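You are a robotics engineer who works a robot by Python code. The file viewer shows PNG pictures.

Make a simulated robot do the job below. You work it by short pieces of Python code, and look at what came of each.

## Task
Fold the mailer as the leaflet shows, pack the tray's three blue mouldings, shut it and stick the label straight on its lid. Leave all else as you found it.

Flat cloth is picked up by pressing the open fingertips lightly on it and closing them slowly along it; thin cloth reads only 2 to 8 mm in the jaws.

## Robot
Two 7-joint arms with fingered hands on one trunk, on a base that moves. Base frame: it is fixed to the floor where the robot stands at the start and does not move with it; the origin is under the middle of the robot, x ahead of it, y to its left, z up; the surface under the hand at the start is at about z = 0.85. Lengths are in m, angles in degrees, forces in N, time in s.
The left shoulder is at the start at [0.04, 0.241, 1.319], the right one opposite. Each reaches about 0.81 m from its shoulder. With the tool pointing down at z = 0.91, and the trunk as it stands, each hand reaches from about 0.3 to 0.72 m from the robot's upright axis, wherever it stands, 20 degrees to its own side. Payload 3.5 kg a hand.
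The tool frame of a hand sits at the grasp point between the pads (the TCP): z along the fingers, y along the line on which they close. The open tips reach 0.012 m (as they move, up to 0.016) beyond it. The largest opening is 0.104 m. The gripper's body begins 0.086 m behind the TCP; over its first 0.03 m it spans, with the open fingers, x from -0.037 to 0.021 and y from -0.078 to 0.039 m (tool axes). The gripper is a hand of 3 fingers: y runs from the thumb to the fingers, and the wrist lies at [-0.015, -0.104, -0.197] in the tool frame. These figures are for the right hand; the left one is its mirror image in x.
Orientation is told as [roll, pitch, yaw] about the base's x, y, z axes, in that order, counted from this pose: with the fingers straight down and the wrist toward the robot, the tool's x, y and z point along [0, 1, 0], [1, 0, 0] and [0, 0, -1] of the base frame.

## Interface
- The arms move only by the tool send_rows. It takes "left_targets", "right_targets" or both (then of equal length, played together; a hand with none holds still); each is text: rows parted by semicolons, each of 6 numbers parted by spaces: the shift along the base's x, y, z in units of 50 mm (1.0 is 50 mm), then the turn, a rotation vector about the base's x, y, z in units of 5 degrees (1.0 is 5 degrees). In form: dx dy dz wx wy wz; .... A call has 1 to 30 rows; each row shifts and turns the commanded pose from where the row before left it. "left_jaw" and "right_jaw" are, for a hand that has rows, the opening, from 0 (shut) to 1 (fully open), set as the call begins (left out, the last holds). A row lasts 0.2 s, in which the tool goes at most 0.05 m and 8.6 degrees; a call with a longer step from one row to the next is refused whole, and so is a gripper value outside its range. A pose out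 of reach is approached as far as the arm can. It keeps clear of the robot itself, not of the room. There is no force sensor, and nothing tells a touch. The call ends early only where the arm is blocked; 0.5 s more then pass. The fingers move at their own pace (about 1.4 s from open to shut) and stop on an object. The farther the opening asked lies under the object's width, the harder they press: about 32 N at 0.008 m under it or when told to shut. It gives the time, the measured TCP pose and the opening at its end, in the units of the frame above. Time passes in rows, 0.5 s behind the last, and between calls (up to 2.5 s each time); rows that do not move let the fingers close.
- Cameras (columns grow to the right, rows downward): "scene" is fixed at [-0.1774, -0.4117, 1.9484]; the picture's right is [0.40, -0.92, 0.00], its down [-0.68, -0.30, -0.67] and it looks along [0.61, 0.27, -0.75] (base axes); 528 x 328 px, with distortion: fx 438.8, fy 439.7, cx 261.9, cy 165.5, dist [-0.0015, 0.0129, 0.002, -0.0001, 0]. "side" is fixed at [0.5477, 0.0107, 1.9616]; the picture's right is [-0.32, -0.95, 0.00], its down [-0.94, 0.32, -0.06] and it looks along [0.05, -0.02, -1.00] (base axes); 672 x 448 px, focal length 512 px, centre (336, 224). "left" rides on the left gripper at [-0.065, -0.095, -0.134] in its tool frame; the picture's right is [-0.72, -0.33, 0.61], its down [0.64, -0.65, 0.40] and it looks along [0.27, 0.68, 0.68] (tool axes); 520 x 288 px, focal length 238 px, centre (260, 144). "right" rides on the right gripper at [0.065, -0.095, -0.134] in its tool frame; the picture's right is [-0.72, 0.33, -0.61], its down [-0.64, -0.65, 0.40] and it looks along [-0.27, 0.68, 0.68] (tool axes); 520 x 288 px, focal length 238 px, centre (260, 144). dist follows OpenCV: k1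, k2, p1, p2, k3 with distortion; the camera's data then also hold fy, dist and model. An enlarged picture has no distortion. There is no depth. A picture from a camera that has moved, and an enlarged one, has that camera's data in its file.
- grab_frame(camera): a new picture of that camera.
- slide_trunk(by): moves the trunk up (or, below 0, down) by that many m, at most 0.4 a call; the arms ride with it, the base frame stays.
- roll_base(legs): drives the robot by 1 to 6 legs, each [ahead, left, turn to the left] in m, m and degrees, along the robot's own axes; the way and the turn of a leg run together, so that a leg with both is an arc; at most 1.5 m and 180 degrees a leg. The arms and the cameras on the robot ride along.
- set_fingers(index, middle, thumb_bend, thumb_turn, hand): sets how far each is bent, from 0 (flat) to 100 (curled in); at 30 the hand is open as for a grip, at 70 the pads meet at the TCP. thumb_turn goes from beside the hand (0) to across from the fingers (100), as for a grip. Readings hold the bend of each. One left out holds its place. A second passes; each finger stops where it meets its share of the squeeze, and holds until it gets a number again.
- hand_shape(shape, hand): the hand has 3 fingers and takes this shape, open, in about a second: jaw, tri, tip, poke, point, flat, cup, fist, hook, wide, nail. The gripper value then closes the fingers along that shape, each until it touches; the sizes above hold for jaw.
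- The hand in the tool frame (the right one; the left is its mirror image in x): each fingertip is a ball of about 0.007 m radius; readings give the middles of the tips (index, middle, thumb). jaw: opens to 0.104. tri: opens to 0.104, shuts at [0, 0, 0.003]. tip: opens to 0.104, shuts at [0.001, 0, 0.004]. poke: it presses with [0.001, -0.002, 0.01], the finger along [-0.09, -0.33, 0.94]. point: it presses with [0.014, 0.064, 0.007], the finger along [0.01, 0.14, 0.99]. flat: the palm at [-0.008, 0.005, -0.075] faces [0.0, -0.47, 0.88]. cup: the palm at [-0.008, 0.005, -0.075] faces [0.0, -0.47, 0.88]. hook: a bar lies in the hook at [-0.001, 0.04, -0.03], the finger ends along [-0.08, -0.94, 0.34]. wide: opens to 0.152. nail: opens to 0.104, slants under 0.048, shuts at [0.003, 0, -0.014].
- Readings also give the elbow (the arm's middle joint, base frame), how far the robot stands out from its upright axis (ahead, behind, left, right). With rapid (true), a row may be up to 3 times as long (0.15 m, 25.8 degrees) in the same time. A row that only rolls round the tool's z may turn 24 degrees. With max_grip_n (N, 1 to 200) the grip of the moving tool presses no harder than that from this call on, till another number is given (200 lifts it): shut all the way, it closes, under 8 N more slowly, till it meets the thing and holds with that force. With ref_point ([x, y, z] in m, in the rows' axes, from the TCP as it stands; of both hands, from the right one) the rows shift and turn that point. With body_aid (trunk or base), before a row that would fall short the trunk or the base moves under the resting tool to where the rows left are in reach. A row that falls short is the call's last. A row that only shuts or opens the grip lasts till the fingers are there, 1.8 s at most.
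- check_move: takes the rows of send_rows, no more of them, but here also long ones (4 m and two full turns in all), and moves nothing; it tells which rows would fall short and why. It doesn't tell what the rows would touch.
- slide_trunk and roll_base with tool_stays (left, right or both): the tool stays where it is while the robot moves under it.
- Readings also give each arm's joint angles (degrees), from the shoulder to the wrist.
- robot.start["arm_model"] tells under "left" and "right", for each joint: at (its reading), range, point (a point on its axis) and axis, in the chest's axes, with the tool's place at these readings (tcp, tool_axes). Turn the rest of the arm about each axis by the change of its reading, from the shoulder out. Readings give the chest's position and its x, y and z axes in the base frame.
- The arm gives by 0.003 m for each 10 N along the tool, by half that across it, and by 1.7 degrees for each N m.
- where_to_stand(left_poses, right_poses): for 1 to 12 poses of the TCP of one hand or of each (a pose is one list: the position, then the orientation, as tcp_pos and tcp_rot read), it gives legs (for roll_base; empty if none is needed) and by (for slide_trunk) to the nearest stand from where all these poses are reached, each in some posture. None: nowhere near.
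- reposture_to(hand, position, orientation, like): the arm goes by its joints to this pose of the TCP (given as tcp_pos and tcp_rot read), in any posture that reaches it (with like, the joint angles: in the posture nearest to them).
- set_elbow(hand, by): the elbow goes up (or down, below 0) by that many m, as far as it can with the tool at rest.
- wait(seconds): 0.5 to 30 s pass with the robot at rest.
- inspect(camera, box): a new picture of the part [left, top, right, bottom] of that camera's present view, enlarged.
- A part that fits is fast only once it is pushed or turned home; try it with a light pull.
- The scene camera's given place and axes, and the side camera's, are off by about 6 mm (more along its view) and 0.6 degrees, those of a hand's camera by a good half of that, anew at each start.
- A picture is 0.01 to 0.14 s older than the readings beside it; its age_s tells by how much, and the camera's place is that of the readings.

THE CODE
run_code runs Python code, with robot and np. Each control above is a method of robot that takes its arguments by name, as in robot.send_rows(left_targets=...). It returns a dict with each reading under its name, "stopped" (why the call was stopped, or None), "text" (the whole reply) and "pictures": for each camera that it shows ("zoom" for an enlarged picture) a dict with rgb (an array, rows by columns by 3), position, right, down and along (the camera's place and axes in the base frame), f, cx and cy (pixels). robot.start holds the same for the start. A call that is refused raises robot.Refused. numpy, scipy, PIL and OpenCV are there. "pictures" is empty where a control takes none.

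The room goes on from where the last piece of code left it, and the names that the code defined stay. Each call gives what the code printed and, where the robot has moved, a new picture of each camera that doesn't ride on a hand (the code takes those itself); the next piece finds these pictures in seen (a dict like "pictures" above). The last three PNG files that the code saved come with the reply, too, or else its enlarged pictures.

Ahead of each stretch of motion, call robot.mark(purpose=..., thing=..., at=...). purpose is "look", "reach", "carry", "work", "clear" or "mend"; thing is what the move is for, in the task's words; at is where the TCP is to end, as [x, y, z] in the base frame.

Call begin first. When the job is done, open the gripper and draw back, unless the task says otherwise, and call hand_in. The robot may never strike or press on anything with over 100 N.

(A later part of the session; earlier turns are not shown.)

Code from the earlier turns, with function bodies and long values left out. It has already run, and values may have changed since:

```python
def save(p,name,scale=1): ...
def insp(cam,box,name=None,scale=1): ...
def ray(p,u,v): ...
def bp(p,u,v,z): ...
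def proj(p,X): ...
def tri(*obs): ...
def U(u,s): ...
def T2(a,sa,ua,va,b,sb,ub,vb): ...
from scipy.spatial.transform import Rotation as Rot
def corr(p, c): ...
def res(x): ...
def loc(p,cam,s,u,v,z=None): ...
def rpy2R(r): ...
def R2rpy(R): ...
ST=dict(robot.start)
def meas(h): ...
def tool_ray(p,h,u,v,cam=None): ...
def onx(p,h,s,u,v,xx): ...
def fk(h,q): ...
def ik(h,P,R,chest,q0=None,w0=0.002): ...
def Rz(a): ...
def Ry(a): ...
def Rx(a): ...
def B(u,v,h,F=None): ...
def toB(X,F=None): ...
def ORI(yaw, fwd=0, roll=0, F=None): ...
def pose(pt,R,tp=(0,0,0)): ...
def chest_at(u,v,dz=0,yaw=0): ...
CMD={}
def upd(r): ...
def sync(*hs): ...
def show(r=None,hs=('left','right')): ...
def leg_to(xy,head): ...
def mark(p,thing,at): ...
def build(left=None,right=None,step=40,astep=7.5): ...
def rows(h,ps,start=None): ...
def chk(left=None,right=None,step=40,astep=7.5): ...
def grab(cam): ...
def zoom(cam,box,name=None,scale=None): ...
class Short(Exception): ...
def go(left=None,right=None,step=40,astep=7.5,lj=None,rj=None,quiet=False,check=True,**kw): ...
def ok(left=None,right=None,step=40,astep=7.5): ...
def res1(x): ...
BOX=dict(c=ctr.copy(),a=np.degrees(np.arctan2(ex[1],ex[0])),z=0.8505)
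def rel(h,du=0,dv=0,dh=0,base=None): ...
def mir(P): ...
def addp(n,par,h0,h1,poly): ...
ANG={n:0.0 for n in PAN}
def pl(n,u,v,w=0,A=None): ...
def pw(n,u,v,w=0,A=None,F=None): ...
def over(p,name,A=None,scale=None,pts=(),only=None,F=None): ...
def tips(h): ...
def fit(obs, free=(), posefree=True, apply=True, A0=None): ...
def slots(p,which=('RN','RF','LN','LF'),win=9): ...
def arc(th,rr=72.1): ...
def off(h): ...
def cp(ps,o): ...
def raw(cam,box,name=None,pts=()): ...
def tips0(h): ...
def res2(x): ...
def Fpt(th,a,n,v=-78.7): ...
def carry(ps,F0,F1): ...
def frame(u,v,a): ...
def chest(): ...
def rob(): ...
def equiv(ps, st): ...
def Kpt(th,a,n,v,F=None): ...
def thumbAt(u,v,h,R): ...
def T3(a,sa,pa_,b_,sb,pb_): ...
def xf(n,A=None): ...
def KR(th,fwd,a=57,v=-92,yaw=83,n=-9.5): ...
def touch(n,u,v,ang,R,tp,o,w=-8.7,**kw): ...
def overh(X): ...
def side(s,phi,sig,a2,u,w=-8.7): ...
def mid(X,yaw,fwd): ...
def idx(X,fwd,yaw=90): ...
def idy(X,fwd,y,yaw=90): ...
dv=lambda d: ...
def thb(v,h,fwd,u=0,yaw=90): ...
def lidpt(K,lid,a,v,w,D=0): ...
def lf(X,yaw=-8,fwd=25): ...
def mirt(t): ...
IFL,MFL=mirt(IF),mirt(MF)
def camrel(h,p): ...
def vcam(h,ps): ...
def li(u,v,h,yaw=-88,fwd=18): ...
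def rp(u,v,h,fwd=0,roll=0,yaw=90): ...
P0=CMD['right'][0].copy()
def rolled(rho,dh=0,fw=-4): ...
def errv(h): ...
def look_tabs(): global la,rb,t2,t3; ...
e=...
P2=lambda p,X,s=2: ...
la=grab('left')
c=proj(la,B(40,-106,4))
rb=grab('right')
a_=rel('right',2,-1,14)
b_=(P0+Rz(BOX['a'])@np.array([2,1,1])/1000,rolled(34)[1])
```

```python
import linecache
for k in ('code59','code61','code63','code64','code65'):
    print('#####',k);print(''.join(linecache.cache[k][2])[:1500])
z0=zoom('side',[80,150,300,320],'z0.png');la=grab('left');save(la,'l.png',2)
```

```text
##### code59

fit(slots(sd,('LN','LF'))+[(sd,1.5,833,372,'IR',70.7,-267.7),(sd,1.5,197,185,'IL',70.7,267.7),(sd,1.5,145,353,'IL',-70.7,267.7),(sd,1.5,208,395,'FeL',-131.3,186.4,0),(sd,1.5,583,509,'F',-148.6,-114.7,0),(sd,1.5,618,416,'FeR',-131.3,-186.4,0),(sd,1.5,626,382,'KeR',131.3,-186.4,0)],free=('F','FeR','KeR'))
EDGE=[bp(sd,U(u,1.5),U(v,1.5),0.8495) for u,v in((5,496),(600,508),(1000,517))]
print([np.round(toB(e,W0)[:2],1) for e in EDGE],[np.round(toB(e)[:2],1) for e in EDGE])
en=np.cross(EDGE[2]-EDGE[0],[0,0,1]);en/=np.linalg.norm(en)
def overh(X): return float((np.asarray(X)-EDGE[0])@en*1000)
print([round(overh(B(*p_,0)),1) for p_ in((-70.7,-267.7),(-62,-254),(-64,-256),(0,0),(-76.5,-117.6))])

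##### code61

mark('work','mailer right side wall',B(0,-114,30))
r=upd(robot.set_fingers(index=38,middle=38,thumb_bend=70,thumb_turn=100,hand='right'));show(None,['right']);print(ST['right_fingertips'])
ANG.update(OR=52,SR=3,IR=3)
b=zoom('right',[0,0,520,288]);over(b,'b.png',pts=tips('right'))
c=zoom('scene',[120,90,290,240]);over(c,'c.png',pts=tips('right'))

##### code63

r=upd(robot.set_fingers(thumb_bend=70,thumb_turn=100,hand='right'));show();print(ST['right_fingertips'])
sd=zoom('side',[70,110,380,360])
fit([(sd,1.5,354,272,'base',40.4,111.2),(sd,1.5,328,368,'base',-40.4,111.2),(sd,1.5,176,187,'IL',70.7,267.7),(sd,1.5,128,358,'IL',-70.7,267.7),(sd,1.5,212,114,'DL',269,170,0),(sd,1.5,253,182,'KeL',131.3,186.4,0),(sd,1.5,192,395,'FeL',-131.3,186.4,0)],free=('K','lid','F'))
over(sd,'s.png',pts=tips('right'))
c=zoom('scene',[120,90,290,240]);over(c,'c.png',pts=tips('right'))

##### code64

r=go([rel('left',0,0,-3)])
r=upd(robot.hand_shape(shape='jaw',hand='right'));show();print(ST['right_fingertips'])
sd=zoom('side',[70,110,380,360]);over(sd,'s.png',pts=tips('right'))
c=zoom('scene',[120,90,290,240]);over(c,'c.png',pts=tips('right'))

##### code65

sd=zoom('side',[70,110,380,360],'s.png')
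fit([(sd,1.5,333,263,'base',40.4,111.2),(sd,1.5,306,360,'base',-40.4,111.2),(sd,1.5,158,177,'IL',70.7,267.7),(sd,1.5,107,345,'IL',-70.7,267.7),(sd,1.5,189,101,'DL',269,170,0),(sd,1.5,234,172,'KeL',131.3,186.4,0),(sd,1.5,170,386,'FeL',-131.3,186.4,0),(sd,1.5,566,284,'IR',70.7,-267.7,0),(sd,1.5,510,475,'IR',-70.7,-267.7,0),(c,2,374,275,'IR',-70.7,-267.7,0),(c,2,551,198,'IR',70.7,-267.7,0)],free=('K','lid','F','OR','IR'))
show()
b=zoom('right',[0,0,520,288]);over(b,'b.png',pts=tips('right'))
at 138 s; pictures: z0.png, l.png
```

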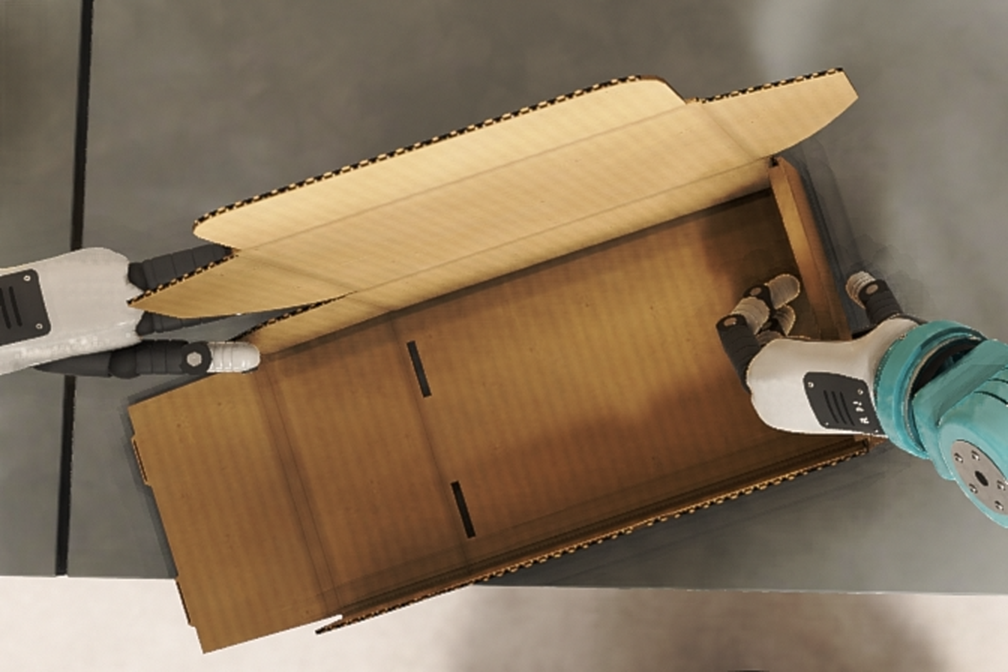

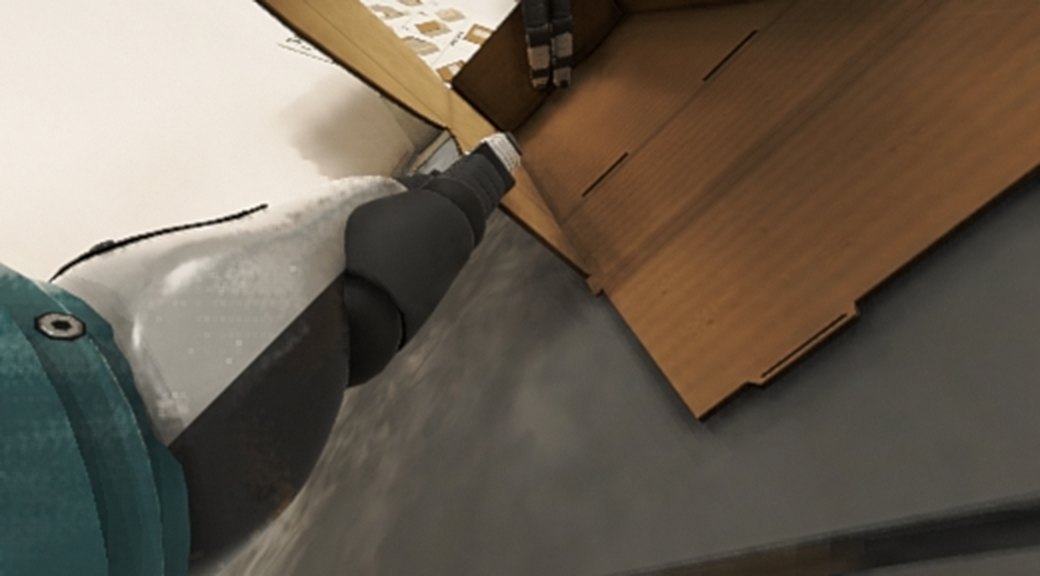

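```python
obs=[(z0,1.5,419,369,'base',40.4,111.2,0.6),(z0,1.5,463,509,'base',-40.4,111.2,0.6),(z0,1.5,203,653,'IL',-70.7,267.7,1.2),(z0,1.5,128,407,'IL',70.7,267.7,1.2),
(z0,1.5,841,70,'DR',269,-170,0),(z0,1.5,127,302,'DL',269,170,0),(z0,1.5,692,101,'lid',298,-106.8,0),(z0,1.5,236,251,'lid',298,106.8,0),(z0,1.5,775,157,'K',149,-114.7,0),(z0,1.5,870,447,'F',-148.6,-114.7,0),(z0,1.5,316,633,'FeL',-131.3,186.4,0),
(la,2,702,418,'IL',70.7,267.7,1.2),(la,2,605,174,'base',40.4,111.2,1.2),(la,2,729,56,'base',-40.4,111.2,1.2)]
ANG.update(OR=89,SR=78,IR=102)
fit(obs,('F','K','lid'))
show()
print([round(overh(B(*p_,0)),1) for p_ in((-70.7,267.7),(-55,250),(-40,250),(-76.5,117.6))])
oL=np.array([-0.002,-0.0018,0.001]);oR=np.array([0.0015,0.001,0.002])
RE=ORI(-86,2)
cur=toB(CMD['right'][0]+oR)
Rw=[rp(cur[0]-22,cur[1]+1,58,-2,-22),rp(cur[0]-22,cur[1]+2,100,0,-6),rp(-5,-60,98,0,0),rp(0,-30,45),rp(0,-30,20),rp(0,-30,7)]
Lw=[None,cp(pose(B(92,140,52),ORI(-87,12),IFL),oL),cp(pose(B(92,165,40),RE,IFL),oL),touch('KeL',112,168,-4,RE,IFL,oL)]
E=[touch('KeL',112,114.7+a,e,RE,tp,oL,K=k) for e,a,tp,k in ((15,53,IFL,88),(35,54,IFL,89),(55,55,IFL,89),(72,36,MFL,88),(90,44,MFL,87),(110,50,MFL,86),(130,52,MFL,86))]
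Bk=[touch('KeL',112,114.7+a,e,RE,MFL,oL) for e,a in ((105,52),(78,52))]+[cp(pose(B(25,165,40),RE,MFL),oL)]
print(ok(Lw+[None,None]+E+Bk,Rw))
```

```text
pose [-41.6 -47.5] 18.28 {'F': 87.7, 'K': 88.5, 'lid': -3.2} res mm [ 0.3 -0.1  0.7  0.2  1.4  0.8  0.5  0.   0.4  1.   0.3  0.9  1.5 -1.6 -1.3 -0.3 -2.   0.2 -1.6  0.9  0.2 -0.5 -1.   0.5 -0.8  0.2 -0.  -0.5]
left tcp [110.1 213.7   2.3] gap 0.0  err(meas-cmd) [-0.9 -1.4  0.4] mm 0.4 deg q [ 44  41 -42  76 103 -59 -70]
    tips [[94.4, 129.9, 55.8], [116.7, 118.6, 53.0], [68.4, 176.0, 64.4]] [0.0, 0.0, 70.0, 0.0]
right tcp [   2.6 -114.4   22.6] gap 0.0244  err(meas-cmd) [-0.1  1.3  4.6] mm 0.2 deg q [  81   48 -101   94  105  -27  -88]
    tips [[1.5, -87.8, 12.0], [15.2, -96.5, 24.5], [3.0, -134.0, 22.1]] [53.0, 61.0, 60.0, 100.0]
[41.2, 20.5, 6.3, -4.0]
['every row is in reach']
at 138 s; pictures: scene, side
```

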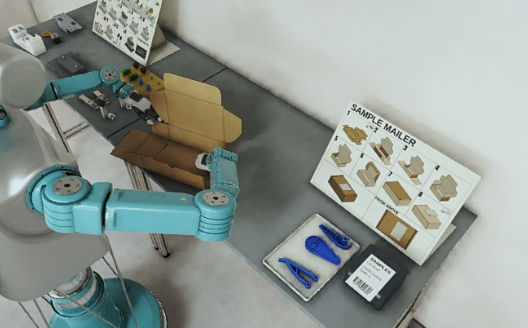

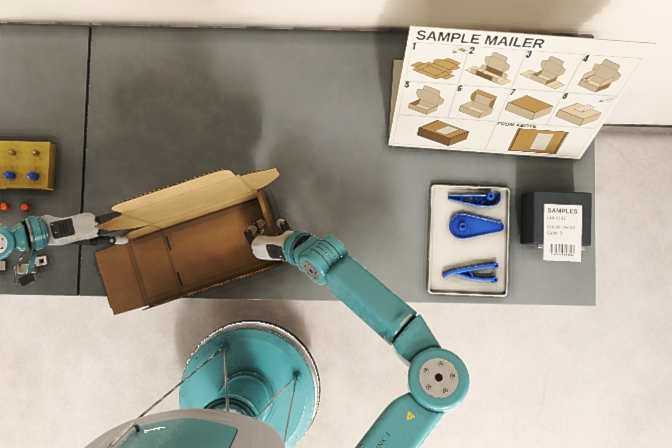

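```python
mark('reach','mailer floor and left back ear',Rw[-1][0])
go(Lw[:2],Rw[:2],step=30,astep=8.5,check=False,quiet=True)
go(Lw[2:]+[None,None],Rw[2:],step=[35,35,25,14],rj=0,max_grip_n=200,check=False)
mark('work','mailer left back ear',E[-1][0])
go(E,None,step=18,check=False)
mark('clear','mailer left back ear',Bk[-1][0])
go(Bk,None,step=25,check=False)
ANG['KeL']=86;show(None,['right'])
z0=zoom('side',[80,150,300,320]);over(z0,'z0.png',pts=tips('left'))
rb=grab('right');over(rb,'r.png',pts=tips('left'))
```

```text
left tcp [ 92.8 263.5  12. ] gap 0.0  err(meas-cmd) [-3.9 -1.3  3.7] mm 0.4 deg q [ 46  51 -48  91  87 -60 -45]
    tips [[88.0, 167.0, 40.3], [111.4, 159.6, 34.8], [57.0, 205.6, 60.9]] [0.0, 0.0, 70.0, 0.0]
right tcp [  0.9 -29.5  15.5] gap 0.0  err(meas-cmd) [ 2.4  1.5 10.5] mm 0.3 deg q [ 84  22 -99  65 124 -61 -80]
    tips [[-4.9, -24.7, 11.0], [11.6, -26.3, 11.3], [-0.3, -36.4, 12.2]] [70.0, 71.0, 70.0, 100.0]
left tcp [ 15.5 193.   17.4] gap 0.0962  err(meas-cmd) [-1.8 -1.6  1.6] mm 0.1 deg q [ 44  48 -53 108  71 -57 -22]
    tips [[11.3, 96.3, 44.9], [32.9, 87.6, 41.6], [-20.7, 135.3, 66.2]] [0.0, 0.0, 70.0, 0.0]
left tcp [  7.1 272.   19. ] gap 0.0962  err(meas-cmd) [-1.7  0.3  3.2] mm 0.4 deg q [ 37  63 -49 114  81 -52 -31]
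    tips [[3.1, 175.4, 46.7], [26.0, 171.1, 39.2], [-29.1, 214.3, 67.8]] [0.0, 1.0, 70.0, 0.0]
right tcp [  0.8 -28.5  13.8] gap 0.0  err(meas-cmd) [2.3 2.5 8.8] mm 0.5 deg q [ 84  22 -99  65 124 -60 -81]
    tips [[-6.7, -26.7, 10.9], [12.0, -30.6, 13.1], [1.9, -29.8, 12.8]] [71.0, 73.0, 73.0, 100.0]
at 146 s; pictures: scene, side, z0.png, r.png
```

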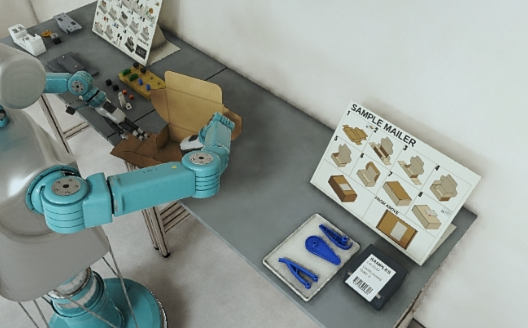

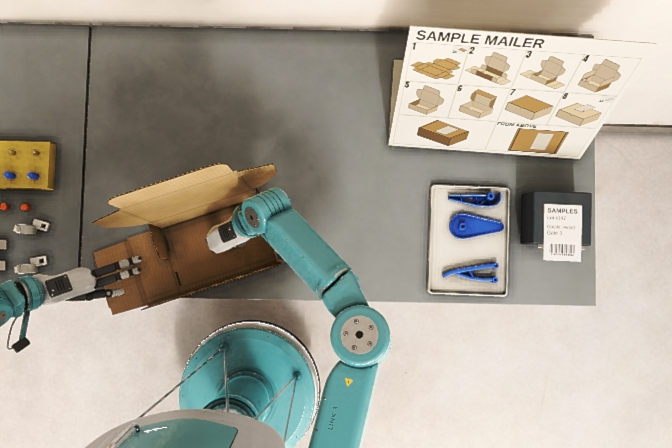

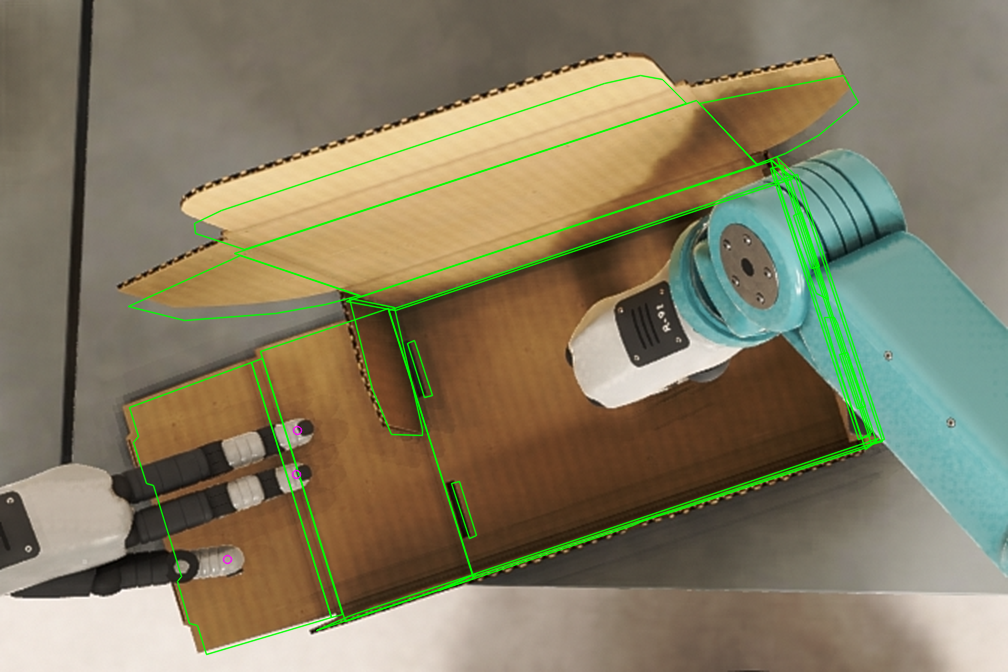

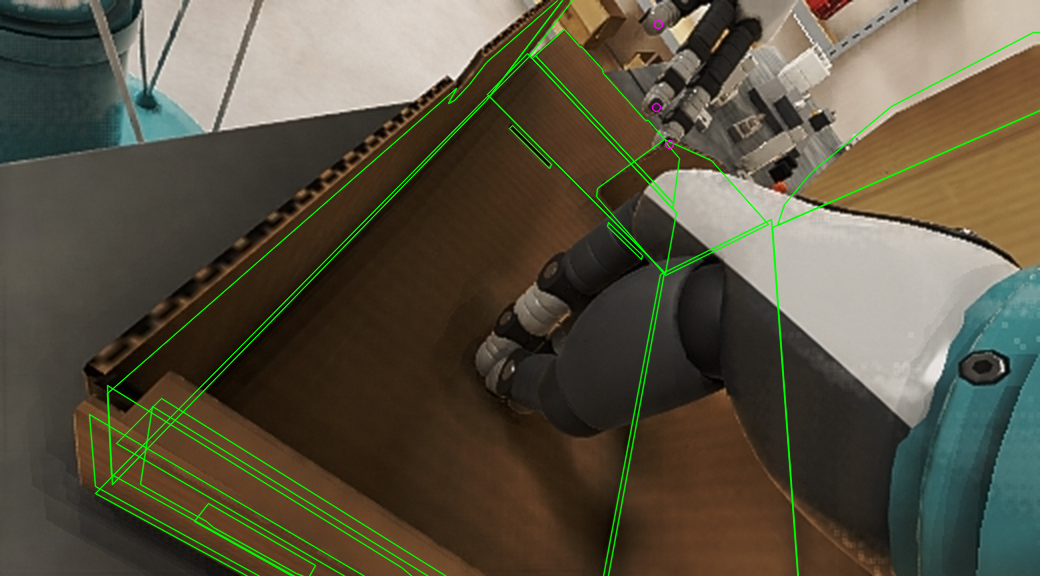

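```python
obs=[(z0,1.5,200,651,'IL',-70.7,267.7,1.2),(z0,1.5,124,405,'IL',70.7,267.7,1.2),(z0,1.5,459,509,'base',-40.4,111.2,0.6),(z0,1.5,831,56,'DR',269,-170,0),(z0,1.5,117,288,'DL',269,170,0),(z0,1.5,683,84,'lid',298,-106.8,0),(z0,1.5,768,152,'K',149,-114.7,0),(z0,1.5,343,293,'K',149,114.7,0),(z0,1.5,311,631,'FeL',-131.3,186.4,0),(z0,1.5,385,428,'KeL',131.3,186.4,0),(rb,2,88,372,'F',-148.6,-114.7,0)]
fit(obs,('F','K','lid','KeL'))
oL=np.array([-0.0017,-0.0005,0.003])
RE=ORI(-88,2);RE2=ORI(-98,2)
Lw=[cp(pose(B(-45,202,40),RE,MFL),oL),cp(pose(B(-88,204,38),RE,MFL),oL),touch('FeL',-112,170,-7,RE,MFL,oL)]
E=[touch('FeL',-112,114.7+a,e,R_,MFL,oL,F=k) for e,a,R_,k in ((12,53,RE,90),(32,53,RE,90.5),(52,53,RE,90.5),(72,53,ORI(-91,2),90),(92,53,ORI(-94,2),89),(112,54,RE2,88),(130,55,RE2,87))]
Bk=[touch('FeL',-112,114.7+a,e,R_,MFL,oL) for e,a,R_ in ((105,54,RE2),(78,54,ORI(-92,2)))]+[cp(pose(B(-35,175,42),ORI(-85,4),MFL),oL)]
t=ok(Lw+E+Bk);print(t)
if 'fall short' not in t[0]:
    mark('reach','mailer left front ear',Lw[-1][0])
    go(Lw,None,step=[35,30,22],check=False,quiet=True)
    mark('work','mailer left front ear',E[-1][0])
    go(E,None,step=18,check=False)
    mark('clear','mailer left front ear',Bk[-1][0])
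    go(Bk,None,step=25,check=False)
    ANG['FeL']=86;show(None,['right'])
    z0=zoom('side',[80,150,300,320]);over(z0,'z0.png',pts=tips('left'))
    rb=grab('right');over(rb,'r.png',pts=tips('left'))
```

```text
pose [-40.9 -45.2] 18.11 {'F': 85.5, 'K': 86.8, 'lid': -3.6, 'KeL': 87.4} res mm [ 0.3  0.5  0.3 -0.4  0.3 -0.8  1.   1.1  0.9 -0.2  1.3 -1.6 -1.   0.4 -1.6 -0.2  0.7  1.3  0.1  0.3  1.6 -0.8]
['every row is in reach']
left tcp [-27.1 190.9  14.2] gap 0.0962  err(meas-cmd) [-1.9 -2.   1.1] mm 0.7 deg q [ 43  48 -53 112  76 -60 -32]
    tips [[-50.3, 98.5, 41.8], [-30.0, 85.1, 37.7], [-74.1, 141.7, 63.1]] [1.0, 0.0, 70.0, 0.0]
left tcp [-55.  278.3  14. ] gap 0.0  err(meas-cmd) [-1.7 -0.8  1.9] mm 0.6 deg q [ 27  70 -48 127  74 -42 -22]
    tips [[-58.6, 183.4, 46.7], [-34.1, 176.2, 41.9], [-90.1, 221.7, 64.9]] [0.0, 0.0, 70.0, 0.0]
right tcp [ -0.3 -30.3  13.8] gap 0.0  err(meas-cmd) [2.5 2.7 8.8] mm 0.4 deg q [ 84  22 -99  65 124 -60 -81]
    tips [[-7.8, -28.5, 10.9], [10.9, -32.3, 13.1], [0.8, -31.6, 12.8]] [71.0, 73.0, 73.0, 100.0]
at 152 s; pictures: scene, side, z0.png, r.png
```

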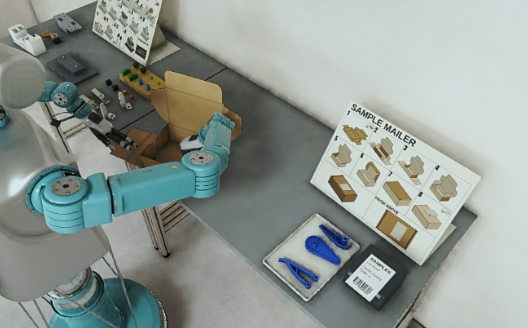

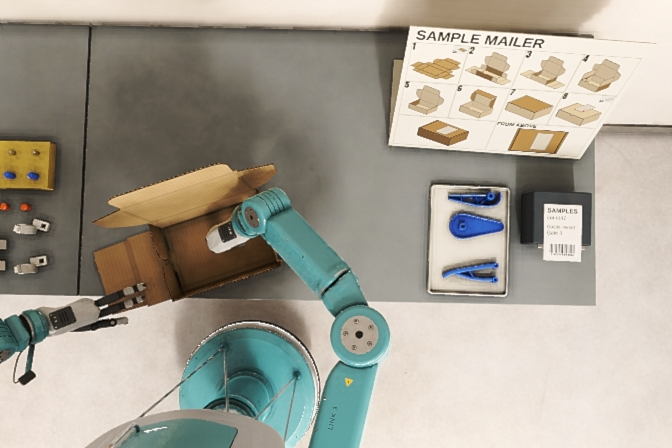

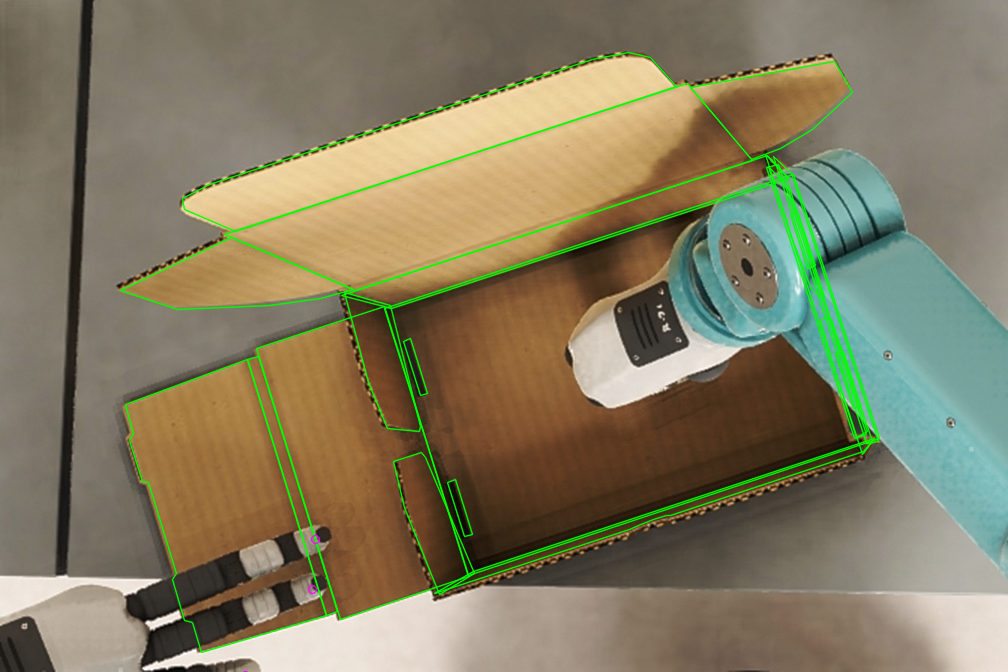

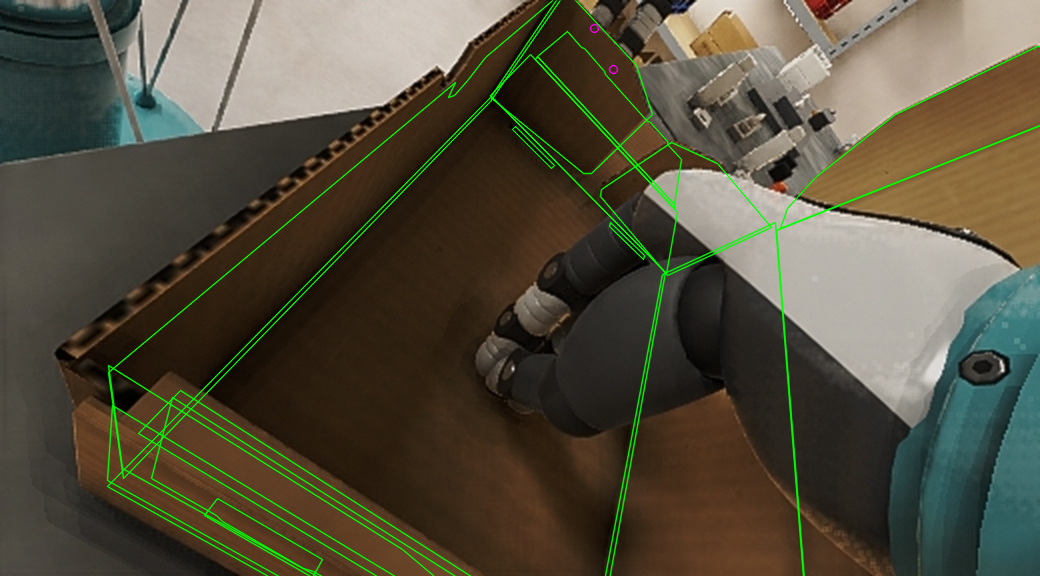

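```python
oL=np.array([-0.0017,-0.001,0.002])
def midL(X,yaw,fwd): return cp(pose(X,ORI(yaw,fwd),MFL),oL)
def lp(u,v,h,fwd=0,roll=0,yaw=-90): return cp(pose(B(u,v,h),ORI(yaw,fwd,roll)),oL)
Lw=[midL(B(-56,280,26),-84,8),midL(B(-59,287,-12),-84,10),midL(B(-59,253,-13),-84,10)]
Lf=[midL(side(1,8,7,54,-59),-84,10),midL(side(1,20,18,52,-48),-85,11),midL(side(1,35,25,50,-28),-86,14),midL(side(1,52,28,50,-4),-88,18),midL(side(1,72,31,50,20),-89,22)]
print([round(overh(p_[0]+p_[1]@MFL)) for p_ in Lw],[np.round(toB(p_[0]+p_[1]@MFL)) for p_ in Lf])
print(ok(Lw+Lf))
def rolledL(u,v,h,rho,fw):
    ax=Rz(BOX['a']);return cp((B(u,v,h),Rot.from_rotvec(ax@np.array([0,-np.radians(rho),0])).as_matrix()@ORI(-90,fw)),oL)
pp=rolledL(22,117,18,43,-4);print(np.round(toB(pp[0]+pp[1]@np.array([.015,-.104,-.197]))))
print(ok([Lf[-1],rolledL(15,106,70,0,18),rolledL(22,106,30,28,3),pp,rolledL(22,115,5,43,-4)]))
print(ik('left',*pp,chest(),ST['left_joint angles']))
```

```text
[29, 34, 23] [array([-57., 252.,  16.]), array([-46., 239.,  53.]), array([-27., 215.,  85.]), array([ -3., 184., 111.]), array([ 21., 139., 126.])]
['every row is in reach']
[-104.  208.  175.]
['every row is in reach']
(array([ 32.787422  ,  29.85930149, -57.80618898, 118.37894138,   4.14573416, -64.58529978, -15.03452691]), 0.0003204793383267431, array([0.49166437, 0.71935078, 0.97965455]))
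at 152 s; pictures: scene, side
```

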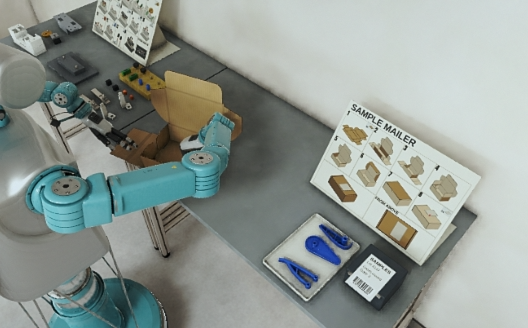

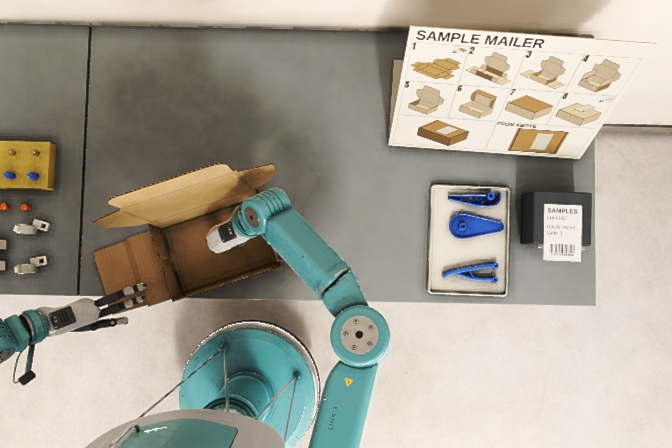

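```python
def idyL(X,fwd,y,yaw=-90): return cp(pose(X,ORI(yaw,fwd),(0.003,y/1000,0.0035)),oL)
Pu=[idyL(side(1,68,20,38,14,-9),22,59),idyL(side(1,80,26,43,14,-9),22,59),idyL(side(1,89,34,46,14,-9),21,59)]
print([np.round(toB(p_[0])) for p_ in [Lf[-1]]+Pu])
mark('reach','mailer left side wall',Lw[-1][0])
go(Lw,None,step=[35,20,14],check=False,quiet=True)
mark('work','mailer left side wall',B(20,114,25))
go(Lf,None,step=22,check=False)
upd(robot.hand_shape(shape='jaw',hand='left'));show(None,['left'])
go(Pu,None,step=18)
ANG.update(OL=89,SL=17,IL=17)
z0=zoom('side',[80,150,300,320]);over(z0,'z0.png',pts=tips('left'))
la=grab('left');over(la,'l.png',pts=tips('left'))
rb=grab('right');over(rb,'r.png',pts=tips('left'))
```

```text
[array([  9., 230.,  68.]), array([ 12., 214.,  92.]), array([ 12., 184., 103.]), array([ 12., 157., 104.])]
left tcp [  5.4 228.4  69.3] gap 0.0  err(meas-cmd) [-3.5 -1.7  1.2] mm 0.4 deg q [ 39  66 -51 113 109 -36 -54]
    tips [[-5.3, 148.6, 129.4], [18.1, 137.3, 126.4], [-34.0, 192.7, 134.1]] [0.0, 0.0, 70.0, 0.0]
left tcp [  5.2 228.7  69.3] gap 0.0993  err(meas-cmd) [-3.7 -1.4  1.2] mm 0.4 deg q [ 39  66 -51 113 109 -36 -54]
    tips [[1.4, 173.8, 87.7], [17.1, 170.0, 88.4], [-5.8, 275.2, 46.7]] [30.0, 28.0, 32.0, 90.0]
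left tcp [ 10.5 155.6 108.9] gap 0.0966  err(meas-cmd) [-1.9 -1.3  4.5] mm 0.5 deg q [ 51  54 -55 113  93 -42 -32]
    tips [[4.4, 102.3, 125.2], [20.7, 100.0, 126.1], [10.5, 210.8, 86.1]] [32.0, 31.0, 35.0, 97.0]
at 162 s; pictures: scene, side, z0.png, l.png, r.png
```

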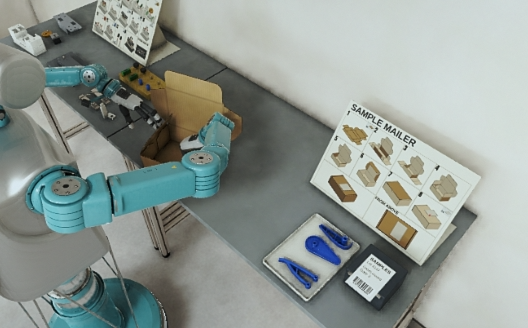

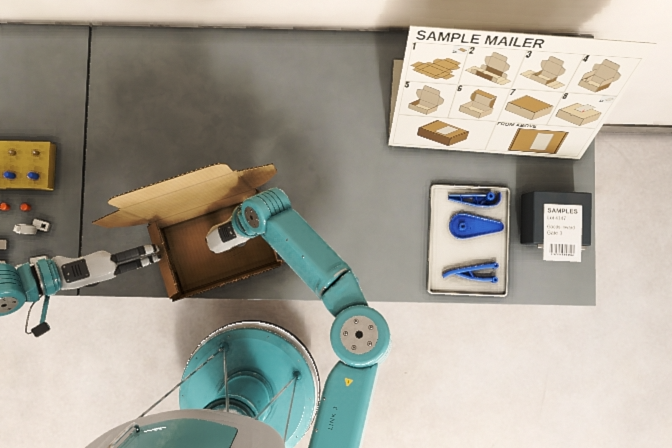

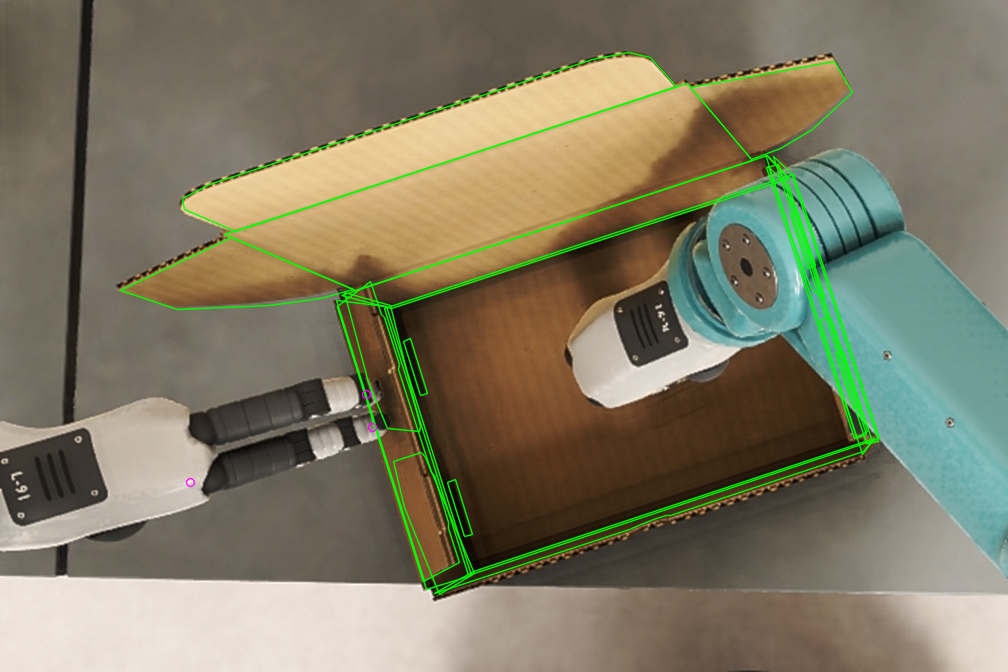

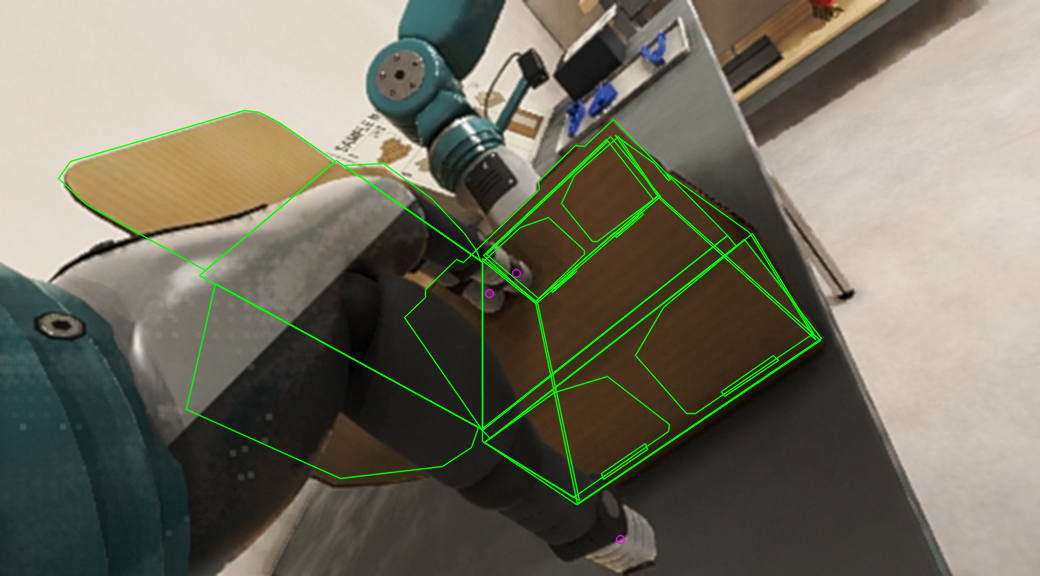

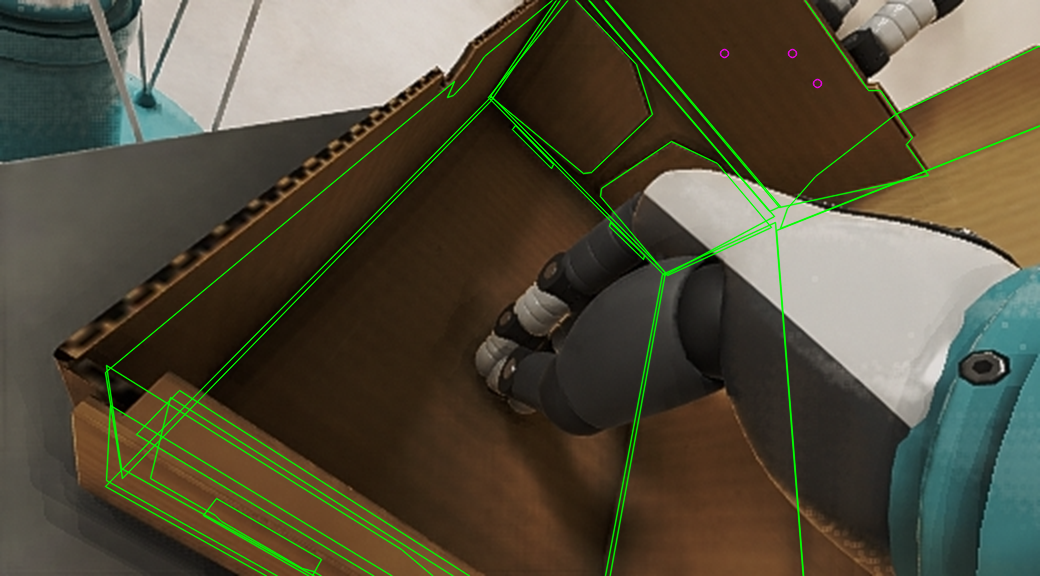

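```python
oL=np.array([-0.0018,-0.001,0.003])
A1=[idyL(side(1,90,40,46,16,-9),21,52),idyL(side(1,91,50,44,17,-9),20,41),idyL(side(1,91,60,42,18,-9),20,31),idyL(side(1,91,70,39,19,-9),19,28.5),rolledL(20,105.5,89,0,19)]
A2=[rolledL(20,105.5,73,4,18),rolledL(21,105,60,12,14),rolledL(22,105,46,20,8),rolledL(22,105,34,27,3)]
A3=[rolledL(22,110,29,31,0),rolledL(22,115,24,35,-2),None,None,None]
print([np.round(toB(p_[0])) for p_ in A1],ok(A1+A2+A3))
go(A1,None,step=25,lj=0.41,max_grip_n=200,check=False)
go(A2[:2],None,step=12,check=False);e=errv('left')[0]
if e[2]<8:
    go(A2[2:],None,step=12,check=False);e=errv('left')[0]
    if e[2]<8: go(A3,None,step=12,lj=0,check=False)
ANG.update(OL=90,SL=60,IL=120)
def tabL(name='t2.png',u=-40):
    global rb
    rb=grab('right');c=proj(rb,B(u,108,4));return zoom('right',[c[0]-22,c[1]-12,c[0]+22,c[1]+12],name)
t2=tabL();save(rb,'r.png',2)
la=grab('left');save(la,'l.png',2)
```

```text
[array([ 14., 144., 103.]), array([ 16., 126., 101.]), array([ 17., 112.,  98.]), array([ 18., 108.,  92.]), array([ 22., 107.,  86.])] ['every row is in reach']
left tcp [ 19.9 105.1  90.6] gap 0.0353  err(meas-cmd) [-1.9 -1.5  4.6] mm 0.5 deg q [ 56  44 -61 106  85 -43 -27]
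    tips [[14.9, 87.5, 95.3], [31.5, 82.3, 96.4], [19.4, 117.9, 85.7]] [63.0, 59.0, 60.0, 100.0]
left tcp [ 20.7 100.9  86.9] gap 0.0648  err(meas-cmd) [-2.1 -5.2 29.9] mm 1.6 deg q [ 57  44 -63 112  66 -45 -17]
    tips [[14.7, 73.3, 88.8], [31.1, 74.2, 92.2], [26.7, 153.5, 70.5]] [54.0, 54.0, 35.0, 100.0]
Traceback (most recent call last):
  File "code116", line 7, in <module>
    go(A2[:2],None,step=12,check=False);e=errv('left')[0]
    ~~^^^^^^^^^^^^^^^^^^^^^^^^^^^^^^^^^
  File "code19", line 19, in go
    show(None,list(out));raise Short(str(r['stopped'])+r['text'])
                         ^^^^^^^^^^^^^^^^^^^^^^^^^^^^^^^^^^^^^^^^
Short: stopped in row 4 (left hand): the arm was blocked; the commanded pose is now the measured onet: 167.6
left_tcp_pos: [0.6599, 0.3388, 0.9374]
left_tcp_rot: [11.2, -14.8, -92.5]
left_finger_gap: 0.0648
left_shape: jaw
left_bend: [54.0, 54.0, 35.0, 100.0]
left_fingertips: [[-0.0058, 0.0273, 0.0042], [0.0109, 0.0267, 0.0038], [0.0033, -0.0553, 0.0031]]
left_joint angles: [57.1, 43.7, -63.1, 112.1, 66.0, -44.9, -16.8]
left_elbow: [0.5656, 0.7557, 1.0778]
right_tcp_pos: [0.6418, 0.2086, 0.8649]
right_tcp_rot: [-0.4, -0.5, 89.6]
right_finger_gap: 0.0
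right_shape: jaw
right_bend: [71.0, 73.0, 75.0, 100.0]
right_fingertips: [[0.0066, 0.0025, 0.0034], [-0.0112, -0.002, 0.0007], [-0.0008, 0.0009, 0.0]]
right_joint angles: [83.7, 22.0, -99.0, 65.1, 123.3, -60.2, -80.4]
right_elbow: [0.4066, 0.0144, 1.1483]
left joints allow a turn about the tool's z of: [190.0, -130.0]
trunk travel left (down, up): [-0.314, 0.44]
robot x, y, heading: [0.188, 0.4381, -19.1]
stands out: [0.604, 0.24, 0.502, 0.397]
chest position: [0.2269, 0.4206, 1.2193]
chest axes: [[0.9379, -0.3268, -0.1165], [0.329, 0.9443, -0.0003], [0.1101, -0.0381, 0.9932]]
stopped in row 4 (left hand): the arm was blocked; the commanded pose is now the measured one
at 168 s; pictures: scene, side
```

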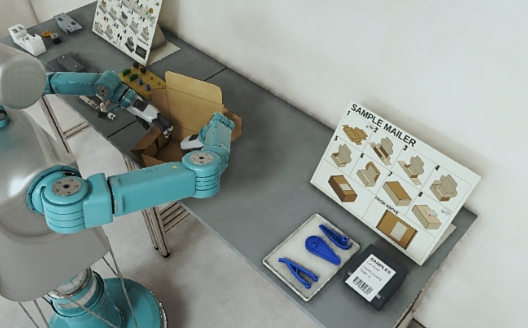

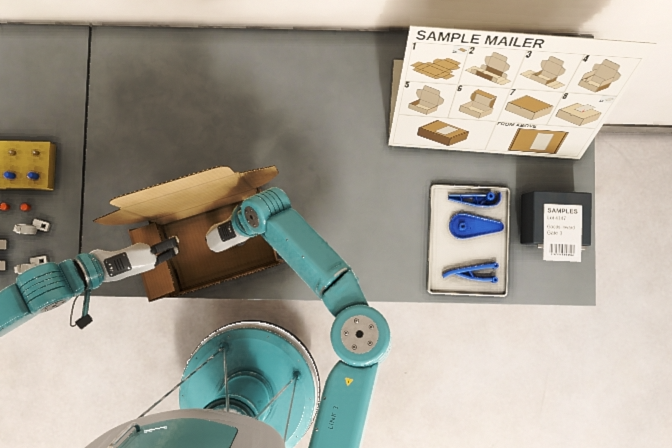

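```python
sync('left');show()
z0=zoom('side',[80,170,260,320],'z0.png')
la=grab('left');save(la,'l.png',2)
rb=grab('right');save(rb,'r.png',2)
```

```text
left tcp [ 20.7 100.9  86.9] gap 0.0648  err(meas-cmd) [0. 0. 0.] mm 0.0 deg q [ 57  44 -63 112  66 -45 -17]
    tips [[14.7, 73.3, 88.8], [31.1, 74.2, 92.2], [26.7, 153.5, 70.5]] [54.0, 54.0, 35.0, 100.0]
right tcp [  3.1 -29.4  14.4] gap 0.0  err(meas-cmd) [5.9 3.6 9.4] mm 0.7 deg q [ 84  22 -99  65 123 -60 -80]
    tips [[-3.5, -26.9, 11.0], [14.3, -31.4, 13.8], [3.9, -28.5, 14.4]] [71.0, 73.0, 75.0, 100.0]
at 169 s; pictures: z0.png, l.png, r.png
```

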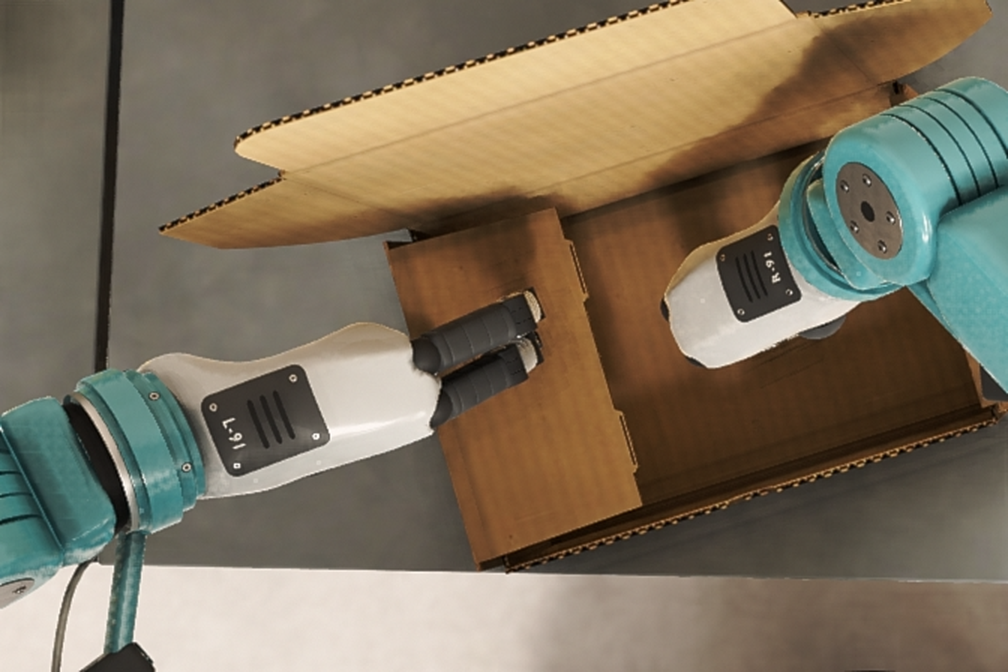

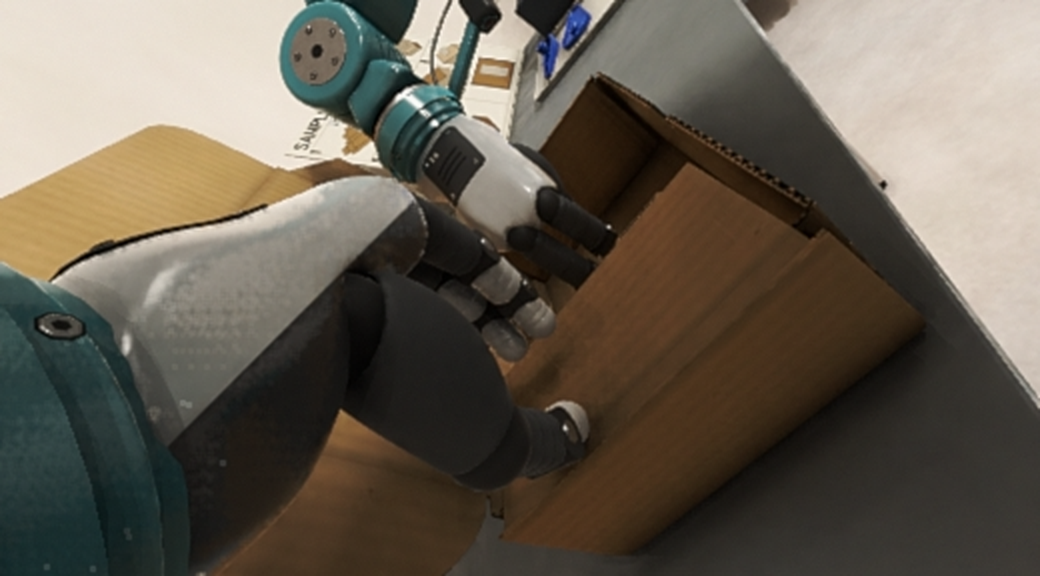

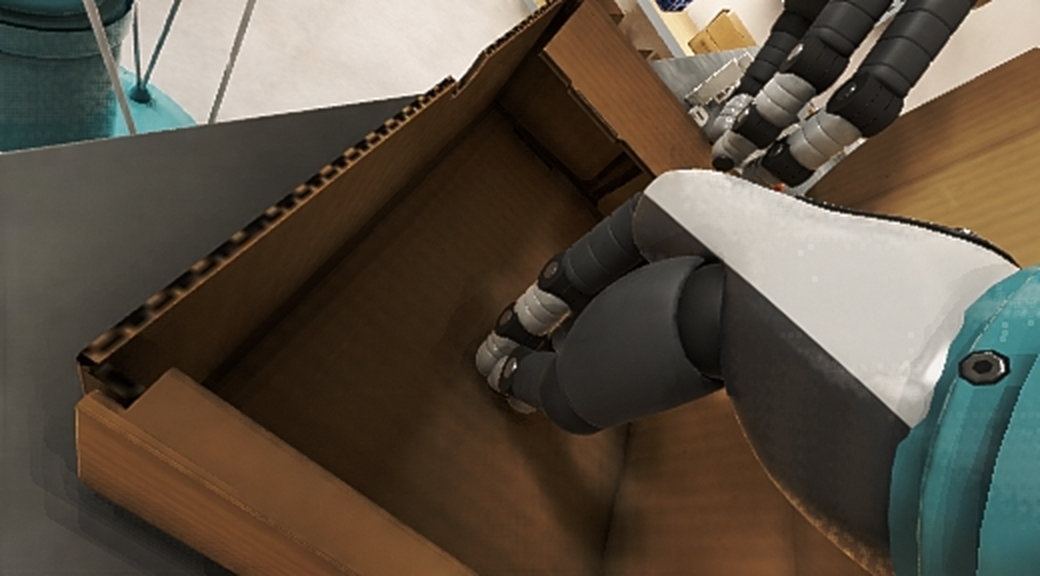

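```python
r_=robot.grab_frame(camera='left');print([k for k in r_ if k!='text'],r_['text'][:300])
obs=[(z0,1.5,385,243,'OL',77.5,190.8,0),(z0,1.5,476,570,'OL',-77.5,190.8,0),(z0,1.5,555,208,'IL',70.7,267.7,-1.2),(z0,1.5,641,504,'IL',-70.7,267.7,-1.2),(z0,1.5,508,570,'F',-148.6,114.7,0),(z0,1.5,159,230,'DL',269,170,0),(z0,1.5,282,175,'lid',298,106.8,0),(z0,1.5,897,85,'K',149,-114.7,0),(z0,1.5,997,412,'F',-148.6,-114.7,0),
(la,2,926,326,'OL',-77.5,117.6,-1.2),(la,2,828,229,'OL',-77.5,190.8,0),(la,2,690,163,'IL',-70.7,267.7,-1.2),(la,2,502,539,'OL',77.5,190.8,-1.2),(la,2,632,554,'OL',77.5,117.6,-1.2),(la,2,812,203,'F',-148.6,114.7,0),(la,2,598,74,'F',-148.6,-114.7,0),(rb,2,541,52,'IL',-70.7,267.7,0),(rb,2,80,357,'F',-148.6,-114.7,-1.2)]
A0=dict(ANG);A0.update(OL=76,SL=50,IL=50)
fit(obs,('F','K','OL','SL','IL'),A0=A0)
print('wall top',np.round(toB(pw('OL',0,190.8)),1),'IL crease',np.round(toB(pw('IL',0,197.2)),1),'flap edge',np.round(toB(pw('IL',0,267.7)),1))
show()
over(la,'l.png',pts=tips('left'),only=('OL','SL','IL','F'))
over(rb,'r.png',pts=tips('left'),only=('OL','SL','IL','F'))
```

```text
['stopped', 'taken', 'pictures'] taken
pose [-38.  -44.5] 16.94 {'F': 86.8, 'K': 88.4, 'OL': 82.7, 'SL': 99.1, 'IL': 1.4} res mm [-0.5  0.4  1.5  1.5 -0.8  0.3  0.1  1.6 -0.   0.7  0.8  0.7 -0.3 -0.7 -0.8  0.  -0.1  3.8 -0.2 -1.8 -0.7 -0.   0.1 -0.2 -1.2  0.1 -3.  -0.5 -1.5 -0.  -1.9 -1.7  1.3  1.5  3.   0.6]
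wall top [ -0.2 127.   74. ] IL crease [ -0.2 120.6  73.8] flap edge [-0.2 50.2 69.9]
left tcp [ 15.7 101.5  86.9] gap 0.0648  err(meas-cmd) [0. 0. 0.] mm 0.0 deg q [ 57  44 -63 112  66 -45 -17]
    tips [[10.3, 73.8, 88.8], [26.6, 75.0, 92.2], [20.6, 154.2, 70.5]] [54.0, 54.0, 35.0, 100.0]
right tcp [  0.7 -29.1  14.4] gap 0.0  err(meas-cmd) [5.8 3.7 9.4] mm 0.7 deg q [ 84  22 -99  65 123 -60 -80]
    tips [[-6.0, -26.7, 11.0], [11.9, -30.9, 13.8], [1.4, -28.2, 14.4]] [71.0, 73.0, 75.0, 100.0]
at 169 s; pictures: l.png, r.png
```

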